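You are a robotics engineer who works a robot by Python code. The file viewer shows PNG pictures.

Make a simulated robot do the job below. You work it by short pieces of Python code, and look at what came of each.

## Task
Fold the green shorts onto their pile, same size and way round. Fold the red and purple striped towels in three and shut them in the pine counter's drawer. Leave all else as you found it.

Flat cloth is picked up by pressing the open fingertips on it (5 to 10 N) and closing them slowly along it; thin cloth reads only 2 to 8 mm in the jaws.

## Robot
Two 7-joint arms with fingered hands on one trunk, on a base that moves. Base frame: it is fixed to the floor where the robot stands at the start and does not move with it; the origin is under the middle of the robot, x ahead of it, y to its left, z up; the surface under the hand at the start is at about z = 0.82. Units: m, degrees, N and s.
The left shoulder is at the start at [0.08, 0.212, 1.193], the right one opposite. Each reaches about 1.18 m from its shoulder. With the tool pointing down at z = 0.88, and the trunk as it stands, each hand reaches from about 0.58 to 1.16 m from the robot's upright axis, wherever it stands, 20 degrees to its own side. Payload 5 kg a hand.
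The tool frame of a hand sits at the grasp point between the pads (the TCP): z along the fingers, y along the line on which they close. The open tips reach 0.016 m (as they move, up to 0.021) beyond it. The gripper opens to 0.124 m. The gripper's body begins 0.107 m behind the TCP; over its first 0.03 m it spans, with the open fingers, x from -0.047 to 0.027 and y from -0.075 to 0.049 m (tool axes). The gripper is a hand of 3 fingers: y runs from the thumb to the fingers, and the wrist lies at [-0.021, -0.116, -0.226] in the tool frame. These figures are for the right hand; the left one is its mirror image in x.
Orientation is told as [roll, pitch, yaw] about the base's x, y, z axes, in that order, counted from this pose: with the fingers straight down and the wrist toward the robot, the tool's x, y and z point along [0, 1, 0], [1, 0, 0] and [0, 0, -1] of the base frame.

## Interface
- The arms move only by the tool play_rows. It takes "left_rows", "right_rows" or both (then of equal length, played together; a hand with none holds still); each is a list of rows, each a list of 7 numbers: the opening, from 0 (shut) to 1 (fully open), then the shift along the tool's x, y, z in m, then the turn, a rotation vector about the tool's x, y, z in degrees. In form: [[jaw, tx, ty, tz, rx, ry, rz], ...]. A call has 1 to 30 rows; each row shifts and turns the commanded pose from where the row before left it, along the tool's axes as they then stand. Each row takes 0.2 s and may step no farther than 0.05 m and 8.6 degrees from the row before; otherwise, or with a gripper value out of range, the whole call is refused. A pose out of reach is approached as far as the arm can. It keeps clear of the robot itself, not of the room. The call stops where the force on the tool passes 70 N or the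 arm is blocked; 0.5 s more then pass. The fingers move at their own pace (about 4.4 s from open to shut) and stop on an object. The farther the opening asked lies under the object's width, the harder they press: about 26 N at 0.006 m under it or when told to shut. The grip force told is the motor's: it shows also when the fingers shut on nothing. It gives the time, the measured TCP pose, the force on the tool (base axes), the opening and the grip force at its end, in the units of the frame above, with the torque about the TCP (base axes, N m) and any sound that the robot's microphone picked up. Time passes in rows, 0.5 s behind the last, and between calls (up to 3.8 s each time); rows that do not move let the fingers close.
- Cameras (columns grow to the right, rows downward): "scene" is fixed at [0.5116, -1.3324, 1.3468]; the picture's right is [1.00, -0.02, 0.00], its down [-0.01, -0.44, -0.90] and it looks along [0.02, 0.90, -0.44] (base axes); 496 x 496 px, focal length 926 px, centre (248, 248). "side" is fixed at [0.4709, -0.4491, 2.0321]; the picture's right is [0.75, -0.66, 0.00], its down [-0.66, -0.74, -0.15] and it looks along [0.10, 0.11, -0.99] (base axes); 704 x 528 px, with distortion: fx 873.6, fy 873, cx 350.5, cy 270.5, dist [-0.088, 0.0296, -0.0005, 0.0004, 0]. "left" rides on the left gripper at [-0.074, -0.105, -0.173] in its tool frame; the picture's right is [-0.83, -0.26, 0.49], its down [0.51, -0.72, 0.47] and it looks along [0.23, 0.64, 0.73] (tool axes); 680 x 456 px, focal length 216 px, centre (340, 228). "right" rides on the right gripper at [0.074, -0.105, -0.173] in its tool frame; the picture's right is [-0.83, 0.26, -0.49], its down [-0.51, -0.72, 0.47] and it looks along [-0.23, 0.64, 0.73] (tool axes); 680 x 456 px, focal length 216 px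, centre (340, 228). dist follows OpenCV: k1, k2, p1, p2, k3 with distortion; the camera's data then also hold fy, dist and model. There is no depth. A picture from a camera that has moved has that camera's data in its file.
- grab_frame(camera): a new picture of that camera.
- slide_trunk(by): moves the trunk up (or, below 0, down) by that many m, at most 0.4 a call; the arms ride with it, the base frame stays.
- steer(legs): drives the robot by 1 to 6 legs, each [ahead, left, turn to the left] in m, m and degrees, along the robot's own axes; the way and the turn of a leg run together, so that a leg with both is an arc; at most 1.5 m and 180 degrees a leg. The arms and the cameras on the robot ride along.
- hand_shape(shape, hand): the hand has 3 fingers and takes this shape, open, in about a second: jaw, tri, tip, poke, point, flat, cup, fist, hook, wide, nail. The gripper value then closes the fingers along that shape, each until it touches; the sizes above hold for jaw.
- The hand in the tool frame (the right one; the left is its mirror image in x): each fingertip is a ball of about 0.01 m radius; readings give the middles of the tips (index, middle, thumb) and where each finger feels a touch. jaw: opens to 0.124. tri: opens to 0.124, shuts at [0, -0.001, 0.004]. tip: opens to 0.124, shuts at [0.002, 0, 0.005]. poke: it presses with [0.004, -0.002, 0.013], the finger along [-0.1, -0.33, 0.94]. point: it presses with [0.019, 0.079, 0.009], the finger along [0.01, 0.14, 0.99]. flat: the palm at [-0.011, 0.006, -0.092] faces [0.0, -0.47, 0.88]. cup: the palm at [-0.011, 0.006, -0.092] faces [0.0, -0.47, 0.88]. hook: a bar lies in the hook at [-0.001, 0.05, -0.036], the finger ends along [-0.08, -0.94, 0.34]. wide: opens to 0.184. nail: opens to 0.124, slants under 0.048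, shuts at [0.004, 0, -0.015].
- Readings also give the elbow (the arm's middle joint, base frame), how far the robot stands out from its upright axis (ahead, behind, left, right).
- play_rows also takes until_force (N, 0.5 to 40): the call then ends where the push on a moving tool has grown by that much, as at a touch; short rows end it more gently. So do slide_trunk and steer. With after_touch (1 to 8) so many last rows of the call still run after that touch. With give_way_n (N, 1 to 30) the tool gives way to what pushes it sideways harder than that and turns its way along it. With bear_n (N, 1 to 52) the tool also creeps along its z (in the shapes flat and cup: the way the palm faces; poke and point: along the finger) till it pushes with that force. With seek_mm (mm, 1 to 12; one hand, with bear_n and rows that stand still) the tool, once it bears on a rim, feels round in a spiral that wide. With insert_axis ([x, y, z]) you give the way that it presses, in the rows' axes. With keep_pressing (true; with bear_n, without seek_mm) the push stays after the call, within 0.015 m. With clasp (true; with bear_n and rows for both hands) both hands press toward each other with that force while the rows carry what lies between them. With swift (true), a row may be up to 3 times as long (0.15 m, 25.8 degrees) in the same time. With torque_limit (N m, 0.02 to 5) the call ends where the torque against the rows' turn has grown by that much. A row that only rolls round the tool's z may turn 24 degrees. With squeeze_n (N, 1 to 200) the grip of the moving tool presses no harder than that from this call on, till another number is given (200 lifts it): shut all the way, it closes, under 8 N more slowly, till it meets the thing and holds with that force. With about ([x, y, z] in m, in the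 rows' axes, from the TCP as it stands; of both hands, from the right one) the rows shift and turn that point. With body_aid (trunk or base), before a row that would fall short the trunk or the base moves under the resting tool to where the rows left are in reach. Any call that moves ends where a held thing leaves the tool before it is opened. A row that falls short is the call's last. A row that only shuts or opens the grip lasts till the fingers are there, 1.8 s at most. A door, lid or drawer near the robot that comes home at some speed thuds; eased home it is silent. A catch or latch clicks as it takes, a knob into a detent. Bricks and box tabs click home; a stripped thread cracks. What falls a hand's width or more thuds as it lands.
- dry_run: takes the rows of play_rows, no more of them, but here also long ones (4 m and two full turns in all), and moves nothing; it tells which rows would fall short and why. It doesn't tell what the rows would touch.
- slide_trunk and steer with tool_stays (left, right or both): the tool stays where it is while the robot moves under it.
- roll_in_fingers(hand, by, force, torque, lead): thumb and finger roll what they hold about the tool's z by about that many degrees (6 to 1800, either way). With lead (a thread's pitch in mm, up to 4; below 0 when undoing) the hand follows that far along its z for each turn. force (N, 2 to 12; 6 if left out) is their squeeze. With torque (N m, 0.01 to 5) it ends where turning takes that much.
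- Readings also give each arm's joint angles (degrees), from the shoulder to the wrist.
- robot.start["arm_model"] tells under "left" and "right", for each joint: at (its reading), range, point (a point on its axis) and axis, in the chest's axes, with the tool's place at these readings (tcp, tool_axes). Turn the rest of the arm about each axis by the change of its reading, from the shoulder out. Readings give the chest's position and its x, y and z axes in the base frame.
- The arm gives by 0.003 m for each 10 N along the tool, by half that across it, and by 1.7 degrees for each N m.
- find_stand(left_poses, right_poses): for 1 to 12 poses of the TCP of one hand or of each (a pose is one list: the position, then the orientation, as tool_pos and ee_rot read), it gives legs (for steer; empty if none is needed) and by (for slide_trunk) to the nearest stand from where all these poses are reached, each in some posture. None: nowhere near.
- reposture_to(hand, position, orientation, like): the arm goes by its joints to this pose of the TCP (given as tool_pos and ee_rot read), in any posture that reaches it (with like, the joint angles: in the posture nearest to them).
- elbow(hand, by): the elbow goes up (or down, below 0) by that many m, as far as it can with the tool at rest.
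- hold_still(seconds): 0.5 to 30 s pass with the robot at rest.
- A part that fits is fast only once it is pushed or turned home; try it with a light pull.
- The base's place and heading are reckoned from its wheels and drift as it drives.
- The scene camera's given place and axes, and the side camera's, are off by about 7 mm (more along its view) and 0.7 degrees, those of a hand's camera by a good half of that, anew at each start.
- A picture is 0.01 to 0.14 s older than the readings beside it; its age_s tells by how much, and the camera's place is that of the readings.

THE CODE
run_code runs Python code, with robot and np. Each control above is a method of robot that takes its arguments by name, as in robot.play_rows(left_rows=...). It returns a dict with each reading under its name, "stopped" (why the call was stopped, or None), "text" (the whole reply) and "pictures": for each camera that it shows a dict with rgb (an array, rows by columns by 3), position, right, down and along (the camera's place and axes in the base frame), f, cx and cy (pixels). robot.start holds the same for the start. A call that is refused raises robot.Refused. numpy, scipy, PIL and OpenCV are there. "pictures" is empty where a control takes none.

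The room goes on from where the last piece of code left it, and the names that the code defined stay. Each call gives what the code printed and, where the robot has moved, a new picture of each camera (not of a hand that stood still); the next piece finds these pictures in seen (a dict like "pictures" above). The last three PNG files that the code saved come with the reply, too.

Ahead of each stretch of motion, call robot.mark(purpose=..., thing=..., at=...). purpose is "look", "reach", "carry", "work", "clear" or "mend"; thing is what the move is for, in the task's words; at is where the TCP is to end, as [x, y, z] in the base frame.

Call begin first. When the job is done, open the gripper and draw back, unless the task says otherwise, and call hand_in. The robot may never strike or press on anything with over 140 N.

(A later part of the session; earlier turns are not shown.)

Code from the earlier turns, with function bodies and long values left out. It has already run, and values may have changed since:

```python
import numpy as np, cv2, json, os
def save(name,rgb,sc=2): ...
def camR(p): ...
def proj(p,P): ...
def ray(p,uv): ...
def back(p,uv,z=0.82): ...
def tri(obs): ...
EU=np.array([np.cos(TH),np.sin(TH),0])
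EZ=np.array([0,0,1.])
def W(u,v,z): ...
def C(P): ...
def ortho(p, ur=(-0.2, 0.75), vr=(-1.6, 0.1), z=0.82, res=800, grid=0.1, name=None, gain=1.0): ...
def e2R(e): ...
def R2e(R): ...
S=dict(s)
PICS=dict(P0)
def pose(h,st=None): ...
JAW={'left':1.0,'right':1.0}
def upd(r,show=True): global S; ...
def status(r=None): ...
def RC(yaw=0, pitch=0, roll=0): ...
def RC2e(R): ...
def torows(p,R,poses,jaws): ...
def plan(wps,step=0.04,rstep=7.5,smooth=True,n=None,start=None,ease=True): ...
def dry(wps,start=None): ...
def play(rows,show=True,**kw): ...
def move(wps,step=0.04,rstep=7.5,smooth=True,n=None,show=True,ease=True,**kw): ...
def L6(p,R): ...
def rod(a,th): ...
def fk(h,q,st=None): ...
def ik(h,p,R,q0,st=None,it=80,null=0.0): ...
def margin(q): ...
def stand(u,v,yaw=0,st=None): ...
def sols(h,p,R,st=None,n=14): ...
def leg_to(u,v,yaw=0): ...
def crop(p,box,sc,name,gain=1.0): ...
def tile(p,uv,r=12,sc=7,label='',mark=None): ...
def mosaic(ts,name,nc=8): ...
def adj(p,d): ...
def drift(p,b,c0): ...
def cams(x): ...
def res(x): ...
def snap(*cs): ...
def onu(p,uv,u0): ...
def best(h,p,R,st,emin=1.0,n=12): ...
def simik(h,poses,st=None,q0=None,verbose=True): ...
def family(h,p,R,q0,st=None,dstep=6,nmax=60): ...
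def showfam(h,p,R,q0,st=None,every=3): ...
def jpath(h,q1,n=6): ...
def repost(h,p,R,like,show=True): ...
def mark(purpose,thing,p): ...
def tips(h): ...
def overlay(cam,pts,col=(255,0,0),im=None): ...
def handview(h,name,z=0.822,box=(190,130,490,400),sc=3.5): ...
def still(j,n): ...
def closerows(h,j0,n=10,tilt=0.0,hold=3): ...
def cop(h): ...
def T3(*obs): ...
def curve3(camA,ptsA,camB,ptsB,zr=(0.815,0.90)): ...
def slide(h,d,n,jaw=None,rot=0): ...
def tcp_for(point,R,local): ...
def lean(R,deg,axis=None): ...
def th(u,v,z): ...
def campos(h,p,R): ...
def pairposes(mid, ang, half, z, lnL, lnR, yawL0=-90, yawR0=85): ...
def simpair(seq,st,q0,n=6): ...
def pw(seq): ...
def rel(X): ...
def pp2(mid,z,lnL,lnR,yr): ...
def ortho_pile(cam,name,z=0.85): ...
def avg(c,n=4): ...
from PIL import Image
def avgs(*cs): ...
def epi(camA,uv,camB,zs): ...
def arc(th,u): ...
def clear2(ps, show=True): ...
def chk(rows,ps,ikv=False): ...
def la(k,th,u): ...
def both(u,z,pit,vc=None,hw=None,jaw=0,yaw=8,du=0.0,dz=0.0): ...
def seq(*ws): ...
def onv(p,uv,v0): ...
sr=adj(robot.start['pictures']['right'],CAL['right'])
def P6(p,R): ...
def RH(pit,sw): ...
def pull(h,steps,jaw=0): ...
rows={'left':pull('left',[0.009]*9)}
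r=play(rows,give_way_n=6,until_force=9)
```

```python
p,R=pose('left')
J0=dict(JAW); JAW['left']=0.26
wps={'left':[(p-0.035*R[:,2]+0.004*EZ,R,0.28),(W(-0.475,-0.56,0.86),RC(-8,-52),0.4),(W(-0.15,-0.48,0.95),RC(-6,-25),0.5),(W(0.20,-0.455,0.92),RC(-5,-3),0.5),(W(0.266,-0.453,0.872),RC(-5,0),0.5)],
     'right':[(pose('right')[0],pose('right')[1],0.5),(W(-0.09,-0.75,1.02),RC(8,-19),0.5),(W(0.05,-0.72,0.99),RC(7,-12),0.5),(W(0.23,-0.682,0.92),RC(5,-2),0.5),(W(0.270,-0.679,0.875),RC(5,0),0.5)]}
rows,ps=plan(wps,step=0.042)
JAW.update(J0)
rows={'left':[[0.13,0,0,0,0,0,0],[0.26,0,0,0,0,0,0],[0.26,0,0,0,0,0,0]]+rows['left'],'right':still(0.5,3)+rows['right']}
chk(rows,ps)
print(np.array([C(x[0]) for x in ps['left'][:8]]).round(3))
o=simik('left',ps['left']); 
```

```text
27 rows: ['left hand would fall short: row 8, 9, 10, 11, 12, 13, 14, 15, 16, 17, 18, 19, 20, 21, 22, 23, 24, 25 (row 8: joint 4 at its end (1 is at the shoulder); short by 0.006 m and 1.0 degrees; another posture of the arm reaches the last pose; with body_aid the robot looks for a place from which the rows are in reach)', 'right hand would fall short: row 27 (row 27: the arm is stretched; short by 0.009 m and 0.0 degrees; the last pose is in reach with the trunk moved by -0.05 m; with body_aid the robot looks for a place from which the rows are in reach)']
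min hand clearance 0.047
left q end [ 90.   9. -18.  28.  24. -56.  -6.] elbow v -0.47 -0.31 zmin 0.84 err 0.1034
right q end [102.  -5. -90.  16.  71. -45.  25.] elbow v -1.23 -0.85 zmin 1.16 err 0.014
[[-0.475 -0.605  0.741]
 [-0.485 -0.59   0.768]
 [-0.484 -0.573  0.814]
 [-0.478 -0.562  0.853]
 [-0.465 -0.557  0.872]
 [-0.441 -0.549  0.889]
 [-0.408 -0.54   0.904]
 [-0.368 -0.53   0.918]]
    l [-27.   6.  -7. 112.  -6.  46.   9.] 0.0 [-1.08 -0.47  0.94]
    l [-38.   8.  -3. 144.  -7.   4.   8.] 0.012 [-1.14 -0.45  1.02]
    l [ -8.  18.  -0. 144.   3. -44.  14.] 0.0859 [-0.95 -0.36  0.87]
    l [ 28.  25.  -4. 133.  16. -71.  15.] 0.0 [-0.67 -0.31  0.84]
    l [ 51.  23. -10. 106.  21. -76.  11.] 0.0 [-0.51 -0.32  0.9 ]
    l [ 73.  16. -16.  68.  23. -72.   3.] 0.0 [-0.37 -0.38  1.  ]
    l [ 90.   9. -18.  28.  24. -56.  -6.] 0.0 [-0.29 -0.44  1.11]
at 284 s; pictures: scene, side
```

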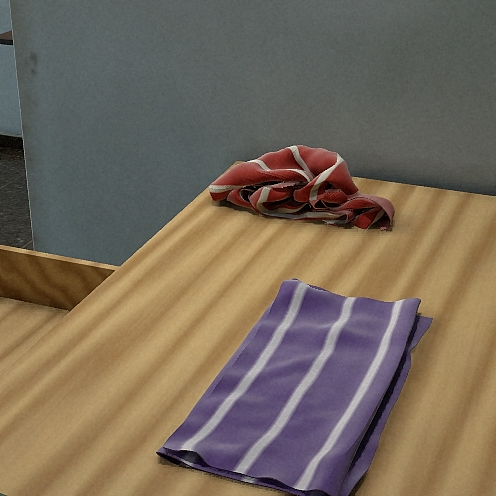

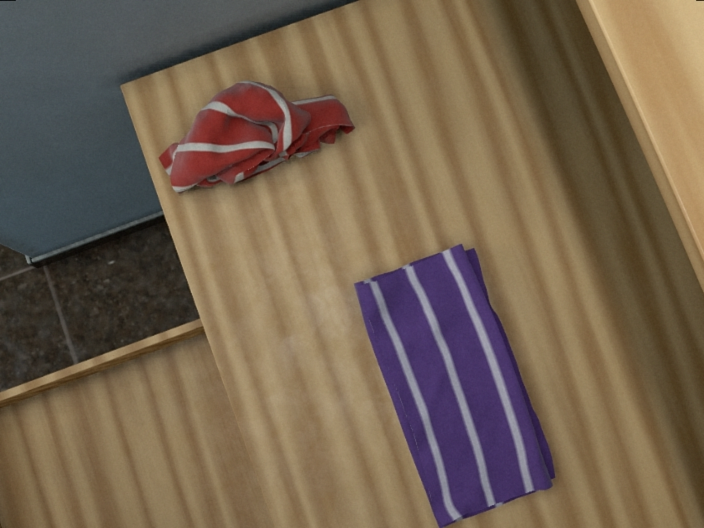

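```python
p,R=pose('left')
J0=dict(JAW); JAW['left']=0.26
for name,L in {'a':[(p-0.035*R[:,2]+0.004*EZ,R,0.28),(W(-0.475,-0.52,0.85),RC(-22,-62),0.4),(W(-0.30,-0.44,0.92),RC(-35,-52),0.5),(W(-0.05,-0.48,0.95),RC(-20,-25),0.5),(W(0.12,-0.49,0.94),RC(-5,-6),0.5)],
               'b':[(p-0.035*R[:,2]+0.004*EZ,R,0.28),(W(-0.47,-0.48,0.85),RC(-30,-60),0.4),(W(-0.32,-0.36,0.93),RC(-45,-45),0.5),(W(-0.08,-0.44,0.96),RC(-25,-20),0.5),(W(0.12,-0.49,0.94),RC(-5,-6),0.5)]}.items():
    wps={'left':L,'right':[(pose('right')[0],pose('right')[1],0.5),(W(-0.10,-0.75,1.02),RC(8,-19),0.5),(W(-0.04,-0.745,1.005),RC(7,-16),0.5),(W(0.05,-0.73,0.975),RC(6,-10),0.5),(W(0.125,-0.72,0.94),RC(5,-6),0.5)]}
    rows,ps=plan(wps,step=0.042); print(name); chk(rows,ps,True)
JAW.update(J0)
```

```text
a
20 rows: ['every row is in reach']
min hand clearance 0.054
    l [-27.   5.  -7. 112.  -6.  46.   9.] 0.0 [-1.08 -0.47  0.95]
    l [-36.  25.   5. 134.  -3.  26.  20.] 0.0 [-1.09 -0.3   1.03]
    l [-20.  55.  11. 131.   7.  11.  38.] 0.0 [-0.9  -0.11  1.06]
    l [ 26.  68. -21. 127.  20. -22.  45.] 0.0 [-0.7  -0.07  1.08]
    l [ 65.  49. -43. 107.  36. -54.  33.] 0.0001 [-0.5  -0.16  1.04]
    l [ 78.  35. -47.  84.  38. -67.  30.] 0.0 [-0.4  -0.25  1.06]
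left q end [ 78.  35. -47.  84.  38. -67.  30.] elbow v -0.47 -0.07 zmin 0.95 err 0.0003
    r [ 95.  44. -82. 130.  21. -81.  79.] 0.0 [-0.38 -1.23  1.16]
    r [ 96.  43. -81. 126.  24. -79.  77.] 0.0001 [-0.37 -1.23  1.17]
    r [ 97.  40. -81. 117.  27. -76.  74.] 0.0002 [-0.36 -1.21  1.17]
    r [ 98.  36. -81. 106.  32. -72.  69.] 0.0003 [-0.34 -1.18  1.17]
    r [ 99.  30. -81.  92.  37. -67.  63.] 0.0 [-0.31 -1.13  1.17]
    r [ 99.  25. -82.  80.  41. -63.  58.] 0.0002 [-0.3  -1.09  1.16]
right q end [ 99.  25. -82.  80.  41. -63.  58.] elbow v -1.23 -1.09 zmin 1.16 err 0.0003
b
22 rows: ['every row is in reach']
min hand clearance 0.054
    l [-27.   5.  -7. 112.  -6.  46.   9.] 0.0 [-1.08 -0.47  0.94]
    l [-37.  32.   7. 130.  -2.  32.  24.] 0.0001 [-1.07 -0.25  1.05]
    l [-42.  62.  29. 128.   6.  25.  44.] 0.0001 [-0.92 -0.08  1.16]
    l [-37.  85.  33. 124.  15.   4.  57.] 0.0001 [-0.75 -0.03  1.24]
    l [-39. 120.  37. 115.  15. -21.  89.] 0.0 [-0.5  -0.1   1.37]
    l [-43. 147.  35.  89.  54. -23.  82.] 0.0003 [-0.35 -0.26  1.41]
    l [-47. 147.  42.  84.  62. -27.  72.] 0.0003 [-0.34 -0.26  1.39]
left q end [-47. 147.  42.  84.  62. -27.  72.] elbow v -0.47 -0.03 zmin 0.94 err 0.0003
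    r [ 95.  44. -82. 130.  21. -81.  79.] 0.0 [-0.38 -1.23  1.16]
    r [ 96.  44. -81. 127.  23. -80.  77.] 0.0001 [-0.37 -1.23  1.17]
    r [ 97.  41. -81. 119.  26. -76.  75.] 0.0002 [-0.36 -1.21  1.17]
    r [ 98.  37. -81. 109.  31. -73.  71.] 0.0003 [-0.34 -1.18  1.17]
    r [ 99.  32. -81.  96.  36. -69.  65.] 0.0003 [-0.32 -1.15  1.17]
    r [ 99.  26. -82.  82.  40. -64.  59.] 0.0 [-0.3  -1.1   1.17]
    r [ 99.  25. -82.  80.  41. -63.  58.] 0.0001 [-0.3  -1.09  1.16]
right q end [ 99.  25. -82.  80.  41. -63.  58.] elbow v -1.23 -1.09 zmin 1.16 err 0.0003
at 284 s; pictures: scene, side
```

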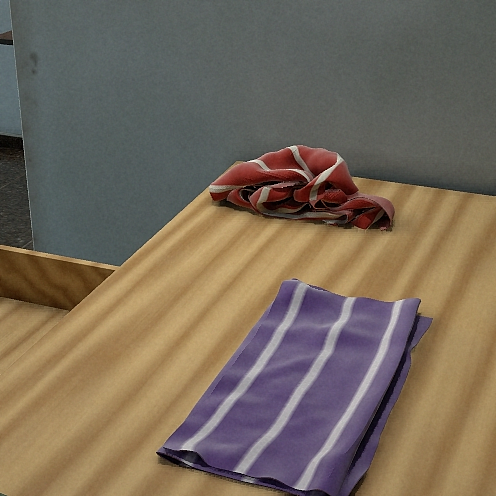

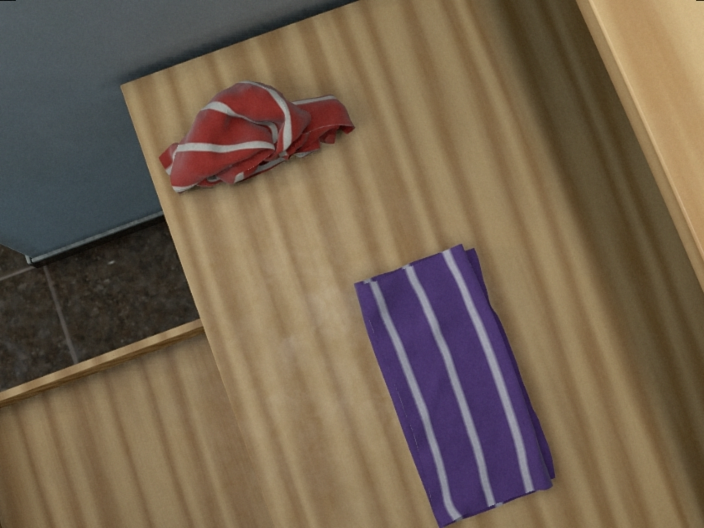

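```python
p,R=pose('left')
J0=dict(JAW); JAW['left']=0.26
wps={'left':[(p-0.036*R[:,2]+0.002*EZ,R,0.28),(W(-0.485,-0.53,0.85),RC(-22,-62),0.4),(W(-0.30,-0.44,0.92),RC(-35,-52),0.5),(W(-0.04,-0.46,0.95),RC(-20,-25),0.5),(W(0.15,-0.463,0.915),RC(-5,-4),0.5)],
     'right':[(pose('right')[0],pose('right')[1],0.5),(W(-0.10,-0.75,1.02),RC(8,-19),0.5),(W(-0.04,-0.74,1.005),RC(7,-16),0.5),(W(0.06,-0.715,0.965),RC(6,-10),0.5),(W(0.155,-0.69,0.917),RC(5,-4),0.5)]}
rows,ps=plan(wps,step=0.042)
JAW.update(J0)
rows={'left':[[0.13,0,0,0,0,0,0],[0.26,0,0,0,0,0,0],[0.26,0,0,0,0,0,0]]+rows['left'],'right':still(0.5,3)+rows['right']}
chk(rows,ps)
mark('clear','drawer',W(-0.485,-0.53,0.85))
r=play({h:rows[h][:3] for h in rows},show=False)
mark('reach','purple striped towel',W(0.15,-0.463,0.915))
r=play({h:rows[h][3:] for h in rows})
if not r['stopped']:
    mark('reach','purple striped towel',W(0.235,-0.453,0.915))
    r=upd(robot.steer(legs=[leg_to(-0.712,-0.709,0.6)]))
    print(C(np.array(S['robot x, y, heading'][:2]+[0])))
```

```text
24 rows: ['every row is in reach']
min hand clearance 0.050
left q end [ 81.  34. -50.  75.  42. -62.  25.] elbow v -0.47 -0.06 zmin 0.94 err 0.0002
right q end [ 99.  18. -82.  69.  43. -61.  55.] elbow v -1.23 -1.04 zmin 1.16 err 0.0003
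t 293.1 stopped: None base [-0.4799, -0.2722, -20.7]
  L C [ 0.1493 -0.4652  0.9154] rpyC [-0.1 -4.1 -5.3] F [0.3, 0.1, 0.2] open 0.0614 gf 0.1 q [73.1, 26.7, -31.9, 75.2, 32.6, -69.1, 15.6] elb [-0.39 -0.3   1.01]
  R C [ 0.155  -0.6901  0.9171] rpyC [-0.2 -4.   5.1] F [-0.5, -0.2, -0.1] open 0.0603 gf 0.2 q [98.4, 18.2, -81.3, 69.1, 42.6, -61.2, 54.4] elb [-0.28 -1.04  1.16]
t 294.8 stopped: None base [-0.3968, -0.2886, -20.3]
  L C [ 0.2315 -0.4494  0.9166] rpyC [-0.1 -4.2 -4.9] F [0.1, -0.3, 0.1] open 0.0614 gf 0.1 q [73.1, 26.7, -31.9, 75.2, 32.6, -69.0, 15.6] elb [-0.31 -0.29  1.01]
  R C [ 0.2389 -0.674   0.9187] rpyC [-0.2 -4.1  5.4] F [-0.7, -0.1, 0.3] open 0.0603 gf 0.1 q [98.4, 18.2, -81.3, 69.1, 42.6, -61.2, 54.4] elb [-0.19 -1.03  1.16]
[-0.7134 -0.7039  0.    ]
at 295 s; pictures: scene, right, left, side
```

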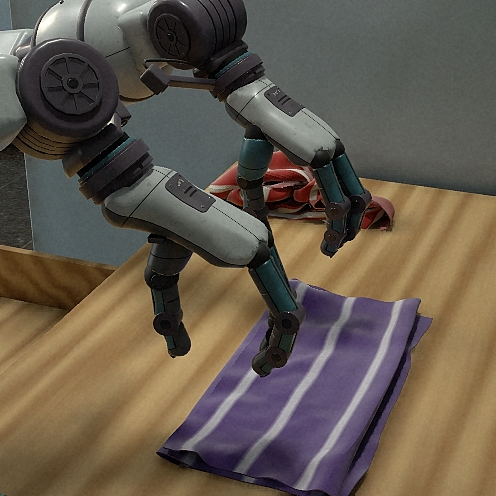

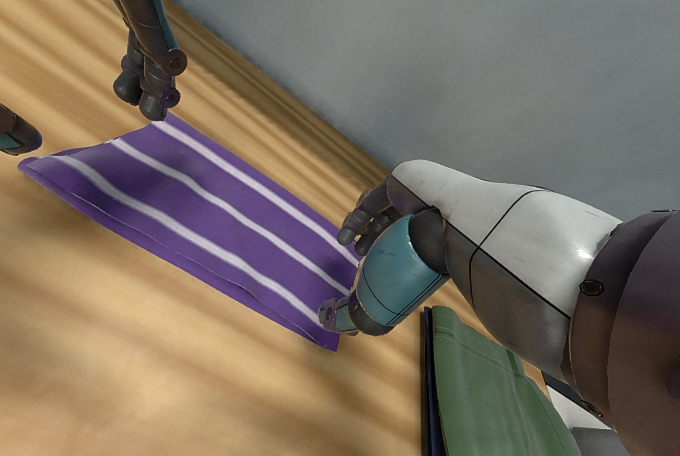

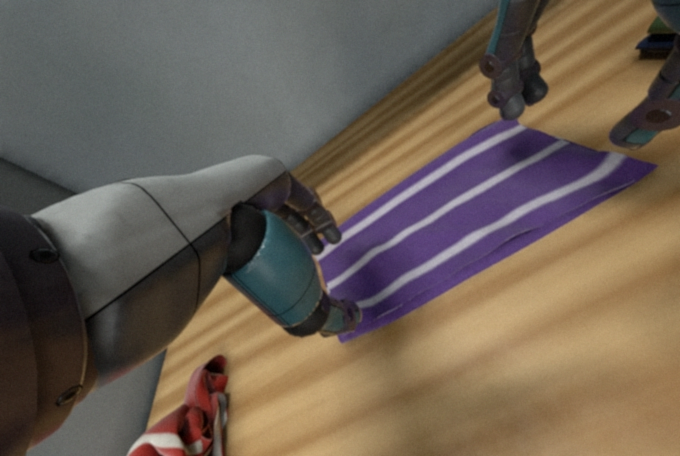

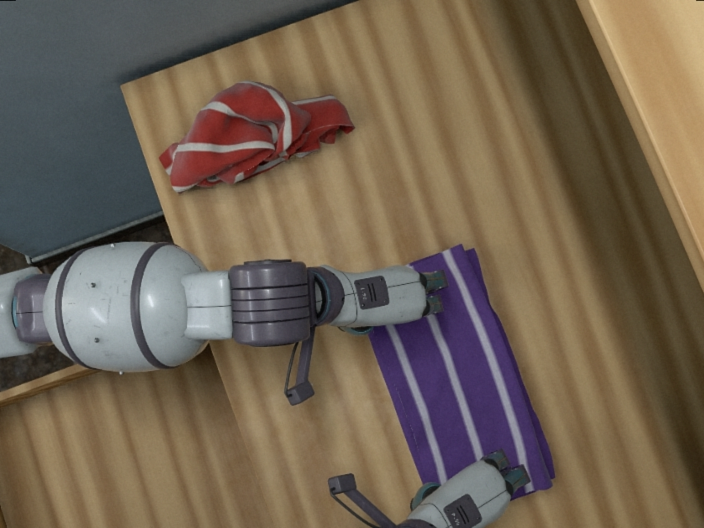

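```python
avgs('left','right','scene','side')
a=ortho(PICS['left'],(0.15,0.42),(-0.80,-0.33),z=0.828,res=1800,grid=0.05,gain=1.3)
b=ortho(PICS['right'],(0.15,0.42),(-0.80,-0.33),z=0.828,res=1800,grid=0.05,gain=1.3)
Image.fromarray(np.concatenate([a,b],0)).save('/tmp/a.png')
im=overlay(PICS['scene'],np.concatenate([tips('left'),tips('right')])); crop(im,(140,180,390,400),4,'/tmp/b.png',1.6)
im=overlay(PICS['side'],np.concatenate([tips('left'),tips('right')])); crop(im,(380,240,560,528),3.4,'/tmp/c.png',1.4)
```

```text
at 295 s; pictures: a.png, b.png, c.png
```

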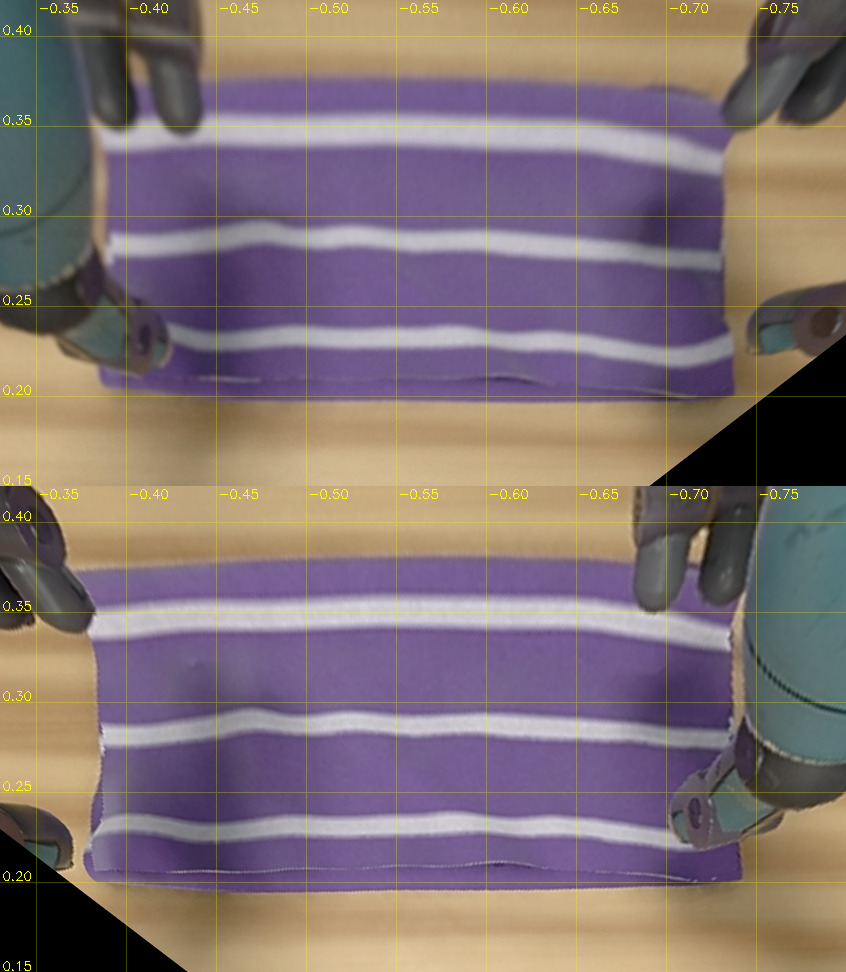

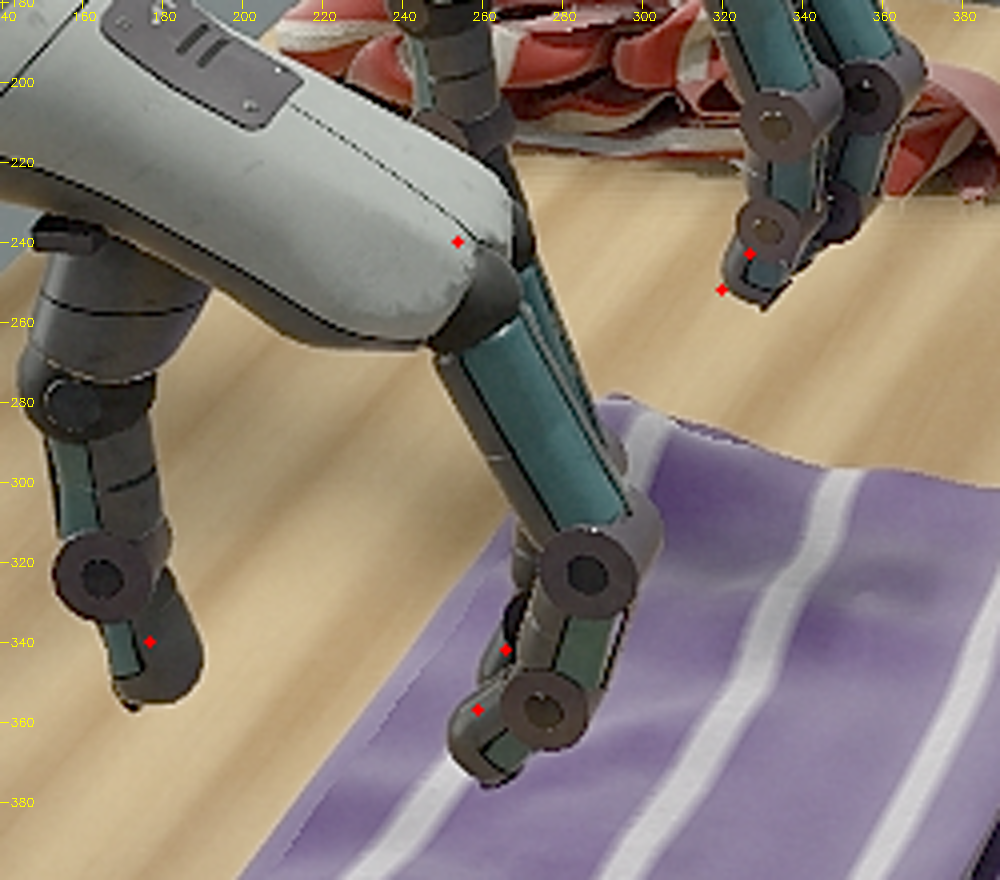

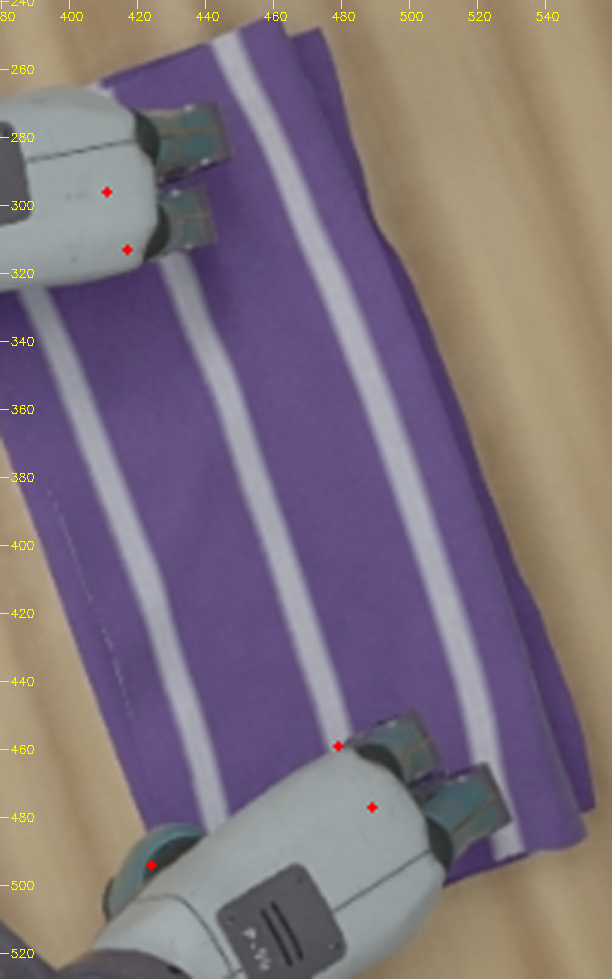

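```python
wps={'left':[(W(0.262,-0.447,0.872),RC(-4,0.5),0.5),(W(0.2635,-0.447,0.838),RC(-4,0.5),0.5)],
     'right':[(W(0.261,-0.678,0.875),RC(4,0),0.5),(W(0.2615,-0.678,0.843),RC(4,0),0.5)]}
rows,ps=plan(wps,step=0.018); chk(rows,ps)
mark('reach','purple striped towel',W(0.2635,-0.447,0.834))
r=play(rows)
r=play({'left':still(0.5,7),'right':still(0.5,7)},bear_n=8)
print(cop('left'),cop('right'))
avgs('left','right','scene')
crop(PICS['scene'],(140,230,440,496),3,'/tmp/a.png',1.6)
Image.fromarray(np.concatenate([crop(PICS['left'],(280,190,440,360),3.5,None,1.3),crop(PICS['right'],(240,190,400,360),3.5,None,1.3)],1)).save('/tmp/b.png')
```

```text
6 rows: ['every row is in reach']
min hand clearance 0.048
left q end [ 76.  22. -34.  59.  33. -63.  11.] elbow v -0.33 -0.3 zmin 1.02 err 0.0003
right q end [ 95.  13. -82.  55.  46. -56.  49.] elbow v -1.02 -0.98 zmin 1.13 err 0.0002
t 297.1 stopped: None base [-0.3968, -0.2886, -20.4]
  L C [ 0.2636 -0.4472  0.8382] rpyC [ 0.1  0.5 -4.1] F [0.3, 0.2, 0.4] open 0.0614 gf 0.0 q [75.7, 21.5, -33.5, 59.6, 32.4, -63.6, 11.1] elb [-0.28 -0.33  1.02]
  R C [ 0.2619 -0.6781  0.8423] rpyC [0.  0.2 3.8] F [0.0, 0.0, -0.3] open 0.0603 gf 0.1 q [95.6, 12.7, -81.9, 55.5, 45.8, -56.3, 49.4] elb [-0.19 -0.98  1.13]
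t 299.0 stopped: None base [-0.3968, -0.2886, -20.3]
  L C [ 0.2636 -0.447   0.8307] rpyC [ 0.1  0.1 -4.1] F [-0.4, 1.2, 8.1] open 0.0611 gf 0.0 q [75.4, 21.2, -33.4, 58.7, 32.1, -62.4, 10.9] elb [-0.28 -0.33  1.02]
  R C [ 0.2615 -0.6783  0.8382] rpyC [-0.1  0.   3.7] F [-0.3, -0.6, 7.7] open 0.0618 gf 0.1 q [95.3, 12.4, -81.8, 54.8, 45.4, -55.9, 49.4] elb [-0.19 -0.98  1.13]
[-0.0034  0.0043] [-0.0043  0.0122]
at 299 s; pictures: scene, right, left, side, a.png, b.png
```

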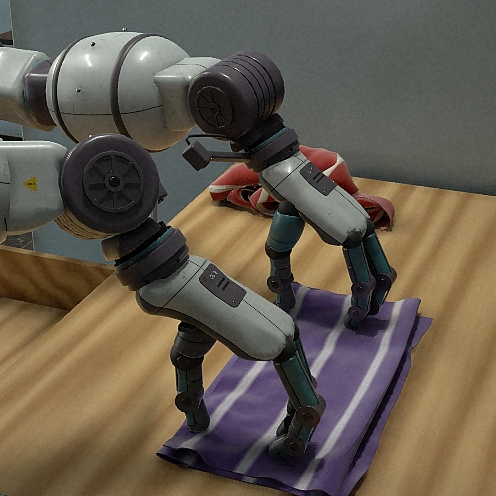

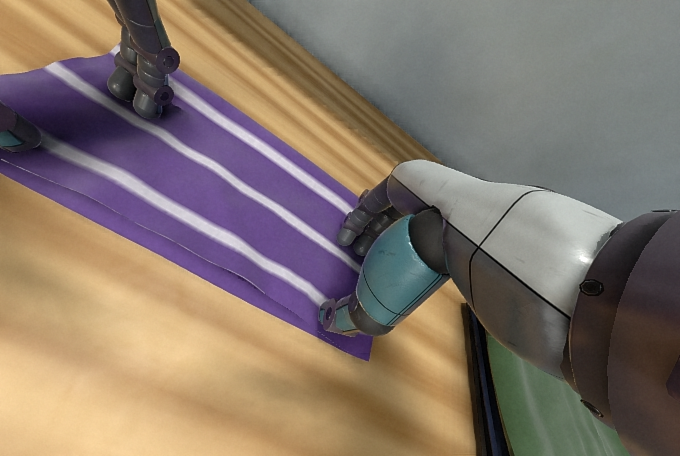

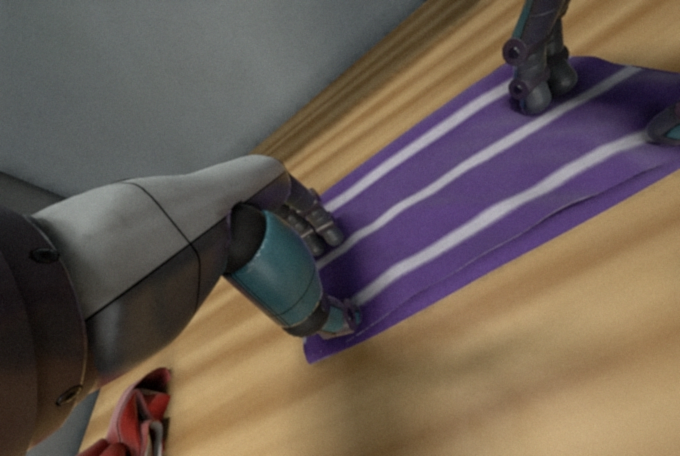

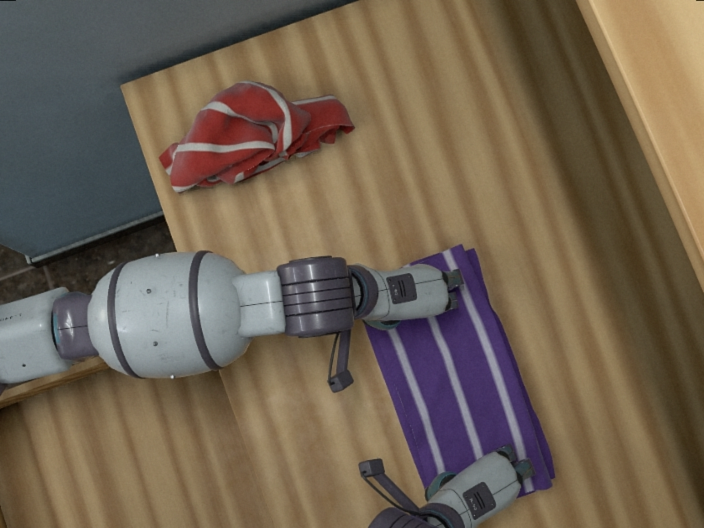

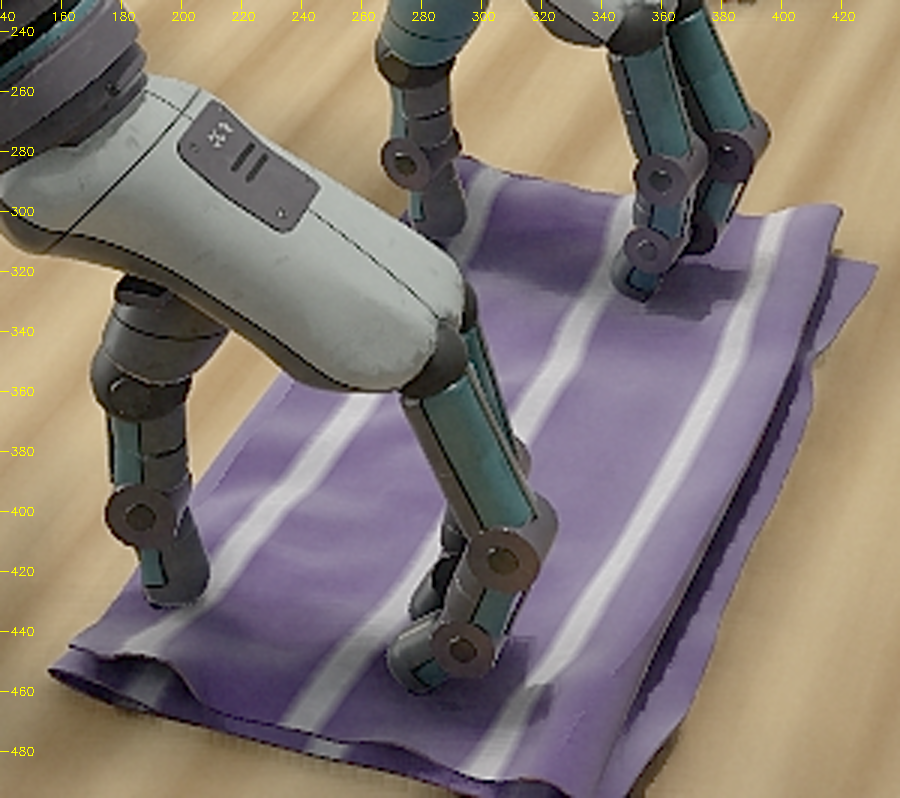

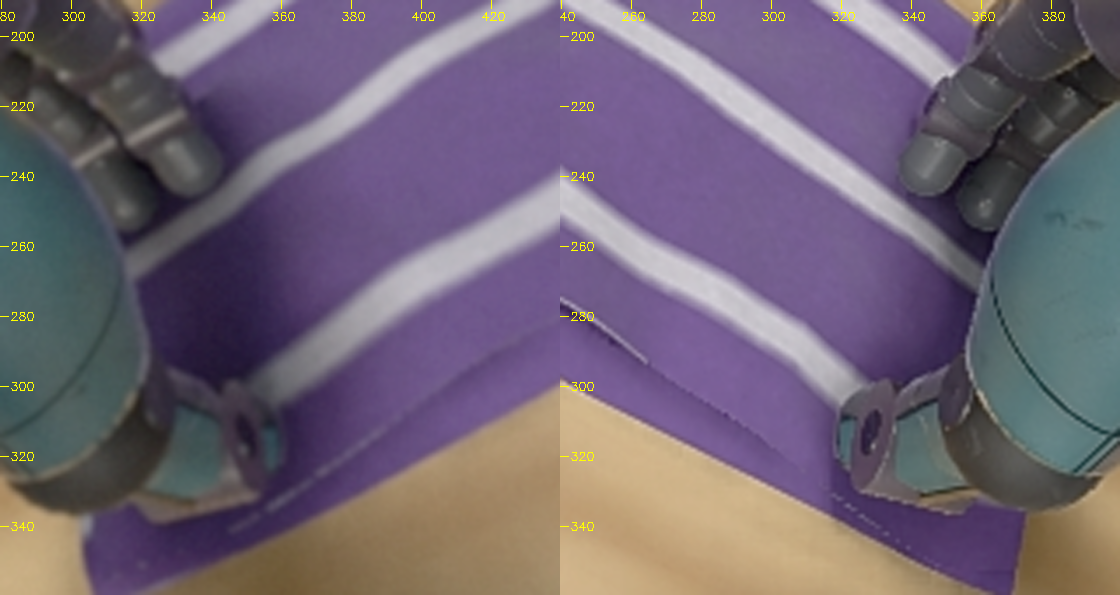

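```python
mark('work','purple striped towel',W(0.2635,-0.447,0.831))
r=play({'left':closerows('left',0.5,n=13,hold=2),'right':closerows('right',0.5,n=13,hold=2)},bear_n=8)
avgs('left','right','scene','side')
crop(PICS['scene'],(140,230,440,496),3,'/tmp/a.png',1.6)
```

```text
t 305.9 stopped: None base [-0.3968, -0.2886, -20.4]
  L C [ 0.264  -0.4476  0.8302] rpyC [-0.   0.1 -4.2] F [0.0, -0.6, 8.5] open 0.0075 gf 25.6 q [75.4, 21.1, -33.3, 58.5, 32.2, -62.3, 10.7] elb [-0.28 -0.33  1.02]
  R C [ 0.2612 -0.678   0.837 ] rpyC [ 0.1 -0.1  3.8] F [-0.4, -0.2, 8.4] open 0.0082 gf 26.5 q [95.0, 12.5, -81.5, 54.9, 45.1, -55.7, 49.3] elb [-0.19 -0.98  1.13]
at 306 s; pictures: scene, right, left, side, a.png
```

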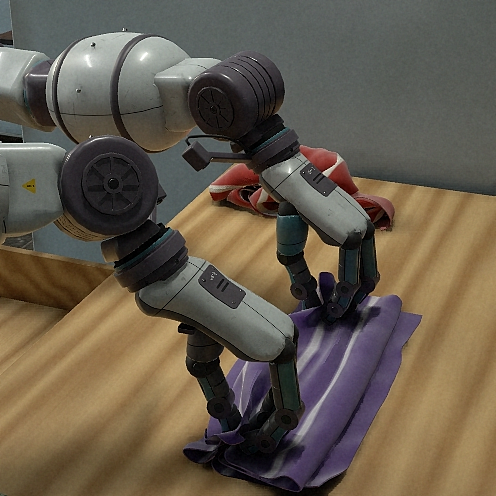

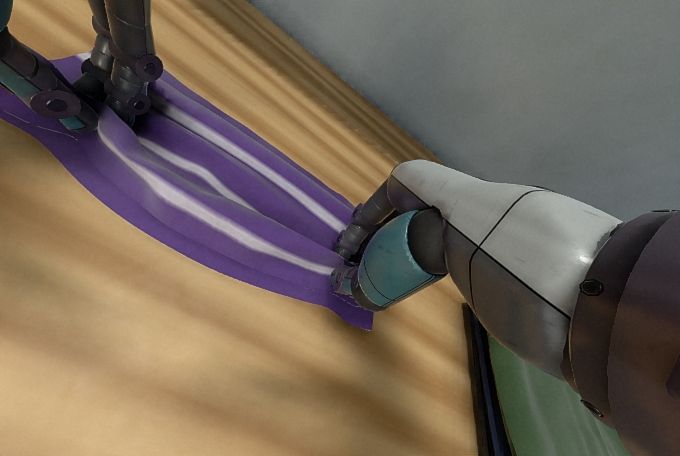

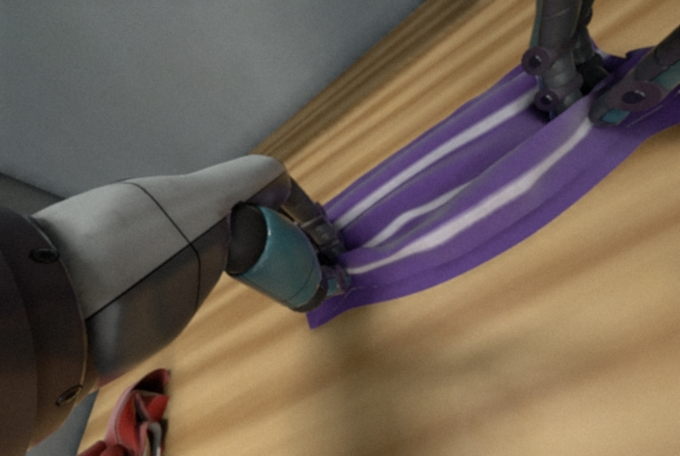

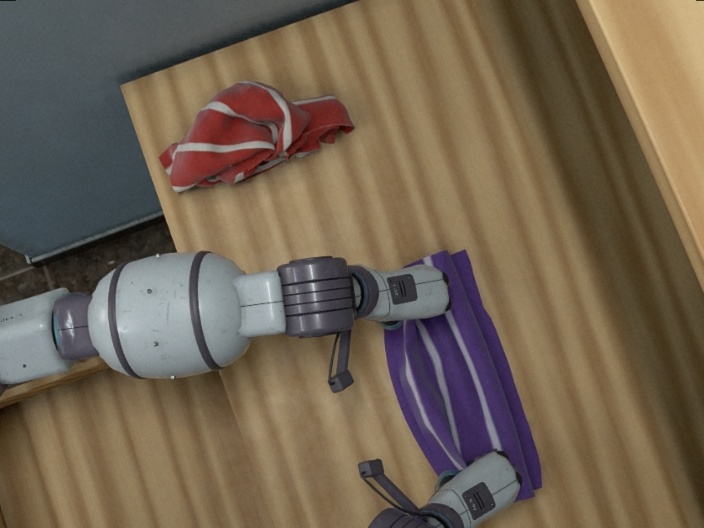

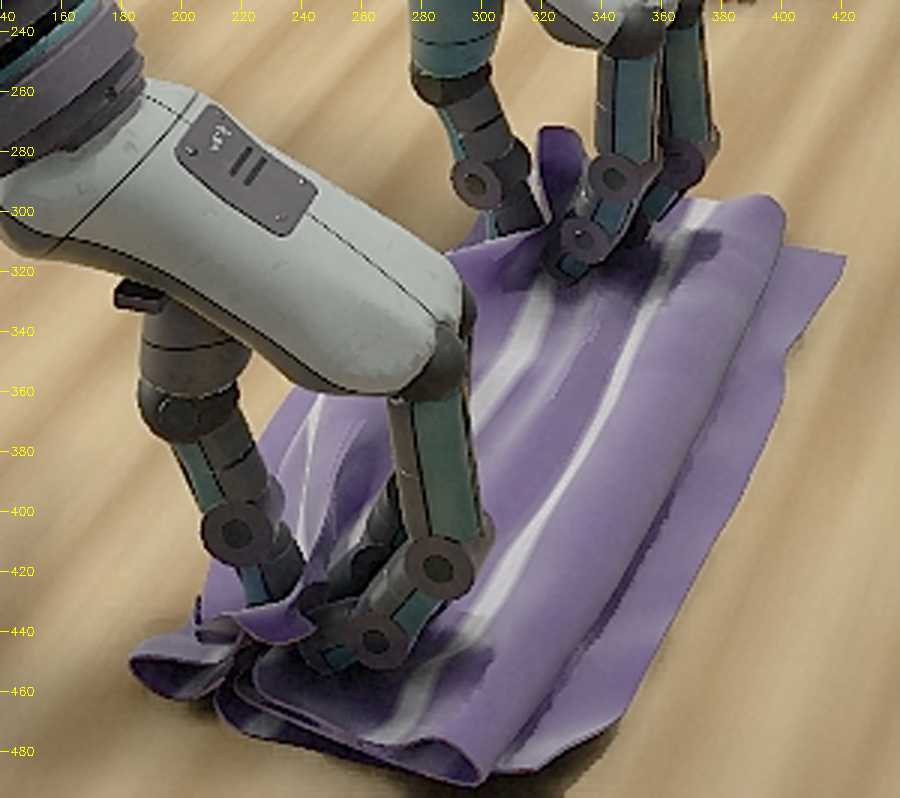

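```python
VC=-0.5628; HW=0.117
def B2(u,z,pit,vc,jaw=0,hw=None): return both(u,z,pit,vc=vc,hw=hw,jaw=jaw,yaw=4,dz=-0.003)
wpsA=seq(B2(0.245,0.885,-10,-0.565),B2(0.17,0.965,-22,-0.58),B2(0.03,0.975,-28,-0.605),B2(-0.055,0.93,-30,-0.613),B2(-0.062,0.86,-30,-0.613))
rows,ps=plan(wpsA,step=0.028); chk(rows,ps,True)
r2,p2=plan(seq(B2(-0.075,0.815,-30,-0.613),B2(-0.115,0.775,-31,-0.613),B2(-0.155,0.75,-32,-0.613),B2(-0.148,0.73,0,-0.613)),step=0.05,start={h:ps[h][-1] for h in ps})
chk({h:rows[h]+r2[h] for h in rows},{h:ps[h]+p2[h] for h in ps})
```

```text
18 rows: ['every row is in reach']
min hand clearance 0.050
    l [ 74.  23. -33.  63.  31. -62.  12.] 0.0 [-0.29 -0.32  1.01]
    l [ 66.  29. -30.  84.  26. -61.  21.] 0.0 [-0.35 -0.27  0.98]
    l [ 59.  33. -27. 101.  20. -62.  28.] 0.0 [-0.4  -0.24  0.96]
    l [ 49.  36. -24. 116.  15. -64.  33.] 0.0 [-0.46 -0.22  0.93]
    l [ 38.  39. -22. 128.   9. -64.  38.] 0.0 [-0.53 -0.2   0.92]
    l [ 28.  39. -21. 131.   0. -58.  41.] 0.0 [-0.6 -0.2  0.9]
    l [ 24.  38. -21. 127.  -4. -52.  43.] 0.0 [-0.62 -0.21  0.89]
left q end [ 24.  38. -21. 127.  -4. -52.  43.] elbow v -0.32 -0.2 zmin 0.89 err 0.0
    r [ 95.  15. -82.  60.  42. -56.  53.] 0.0 [-0.2  -1.    1.13]
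    r [ 96.  24. -82.  81.  28. -60.  67.] 0.0 [-0.21 -1.07  1.14]
    r [ 95.  31. -82.  99.  17. -67.  75.] 0.0 [-0.24 -1.13  1.14]
    r [ 92.  37. -83. 114.  10. -75.  81.] 0.0 [-0.27 -1.17  1.13]
    r [ 89.  41. -85. 126.   2. -82.  85.] 0.0 [-0.3  -1.2   1.11]
    r [ 83.  42. -90. 128.  -8. -84.  89.] 0.0 [-0.32 -1.21  1.08]
    r [ 80.  41. -92. 125. -13. -81.  92.] 0.0 [-0.33 -1.2   1.06]
right q end [ 80.  41. -92. 125. -13. -81.  92.] elbow v -1.21 -1.0 zmin 1.06 err 0.0
27 rows: ['every row is in reach']
min hand clearance 0.050
left q end [ 26.  40. -28. 122.  15. -71.  38.] elbow v -0.32 -0.2 zmin 0.88 err 0.0
right q end [ 76.  39. -92. 120.  15. -78.  87.] elbow v -1.21 -1.0 zmin 0.99 err 0.0
at 306 s; pictures: scene, side
```

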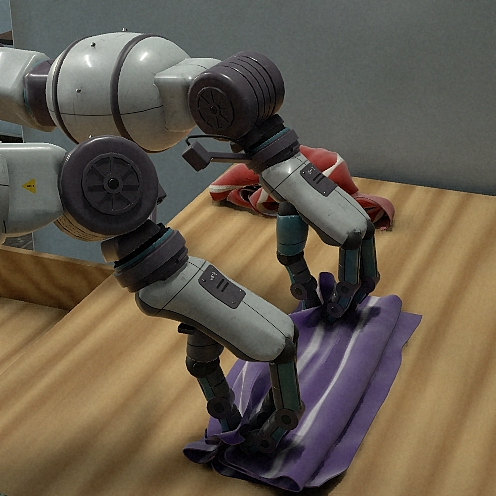

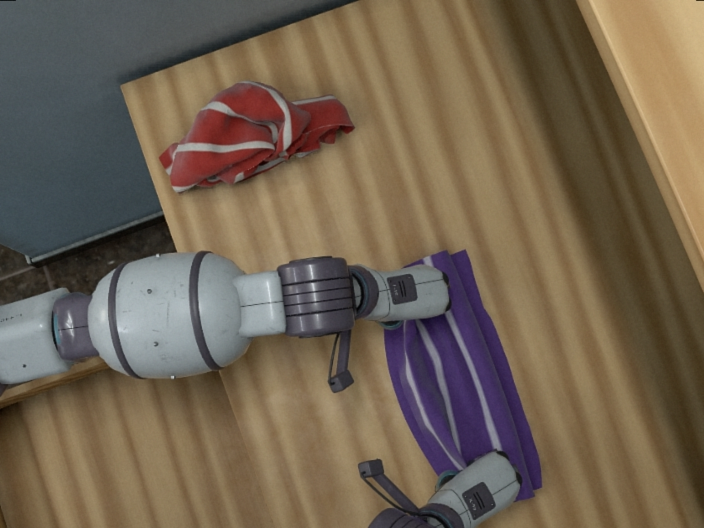

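```python
mark('carry','purple striped towel',W(-0.062,-0.613+HW,0.86))
r=play(rows)
avgs('left','right','scene','side')
```

```text
t 310.2 stopped: None base [-0.3968, -0.2886, -20.4]
  L C [-0.0615 -0.4965  0.8534] rpyC [  0.  -29.4  -4. ] F [0.4, 0.1, 0.0] open 0.0058 gf 25.9 q [23.7, 37.3, -21.2, 127.0, -3.5, -52.7, 41.7] elb [-0.62 -0.21  0.89]
  R C [-0.0608 -0.7318  0.858 ] rpyC [ -0.3 -29.9   4.5] F [-0.1, 0.0, 0.1] open 0.0059 gf 25.9 q [78.6, 41.5, -91.5, 124.8, -13.4, -80.6, 91.1] elb [-0.33 -1.2   1.05]
at 312 s; pictures: scene, right, left, side
```

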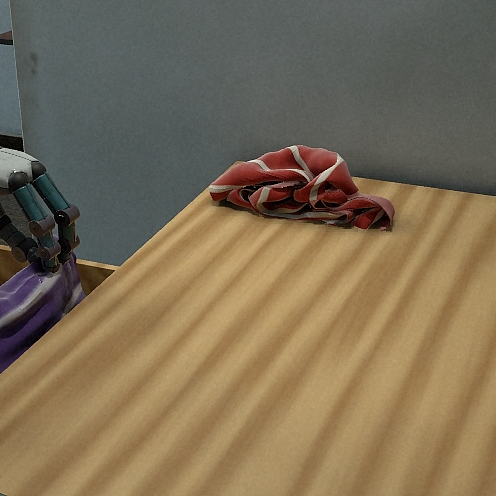

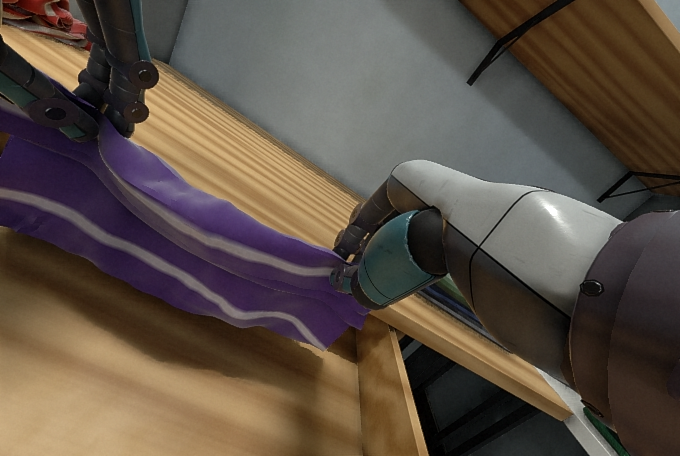

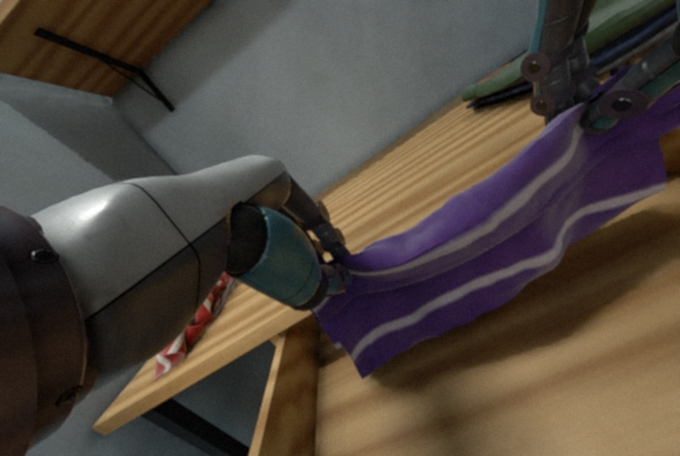

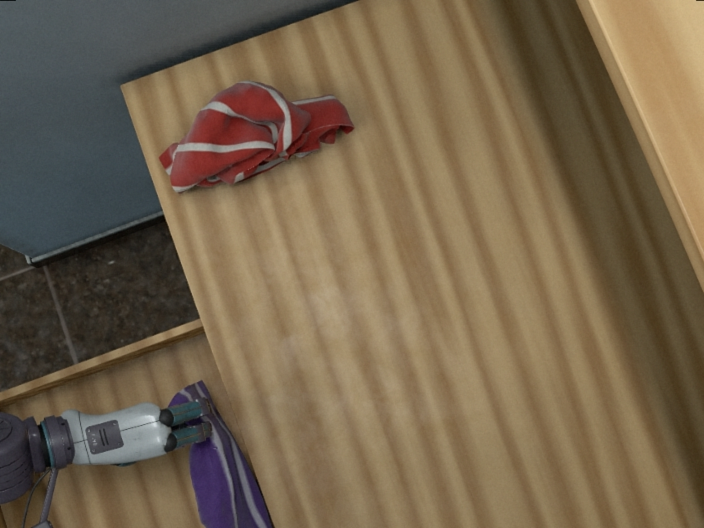

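```python
Z=(0.70,0.85)
curve3(PICS['left'],[(363,377),(400,356),(450,331),(505,302),(550,268),(600,228),(640,203),(663,189)],PICS['right'],[(0,225),(40,243),(100,266),(160,292),(215,316),(240,328),(265,326),(290,337),(328,351)],zr=Z)
print('near edge'); curve3(PICS['left'],[(400,291),(450,276),(500,245),(550,205)],PICS['right'],[(60,158),(90,172),(105,190),(135,220),(190,252),(250,280),(310,298)],zr=(0.75,0.88))
crop(PICS['left'],(300,80,680,400),2.6,'/tmp/a.png',1.5)
crop(PICS['right'],(0,80,380,400),2.6,'/tmp/b.png',1.5)
```

```text
(363, 377) [-0.053 -0.43   0.7  ] 2.7
(400, 356) [-0.05  -0.485  0.7  ] 1.8
(450, 331) [-0.095 -0.554  0.761] 0.2
(505, 302) [-0.116 -0.598  0.79 ] 0.1
(550, 268) [-0.035 -0.687  0.7  ] 1.7
(600, 228) [-0.058 -0.723  0.746] 0.1
(640, 203) [-0.057 -0.76   0.749] 0.0
(663, 189) [-0.066 -0.769  0.761] 0.1
near edge
(400, 291) [-0.063 -0.534  0.799] 0.2
(450, 276) [-0.026 -0.588  0.75 ] 4.2
(500, 245) [-0.1   -0.618  0.823] 0.2
(550, 205) [-0.056 -0.689  0.796] 0.2
at 312 s; pictures: a.png, b.png
```

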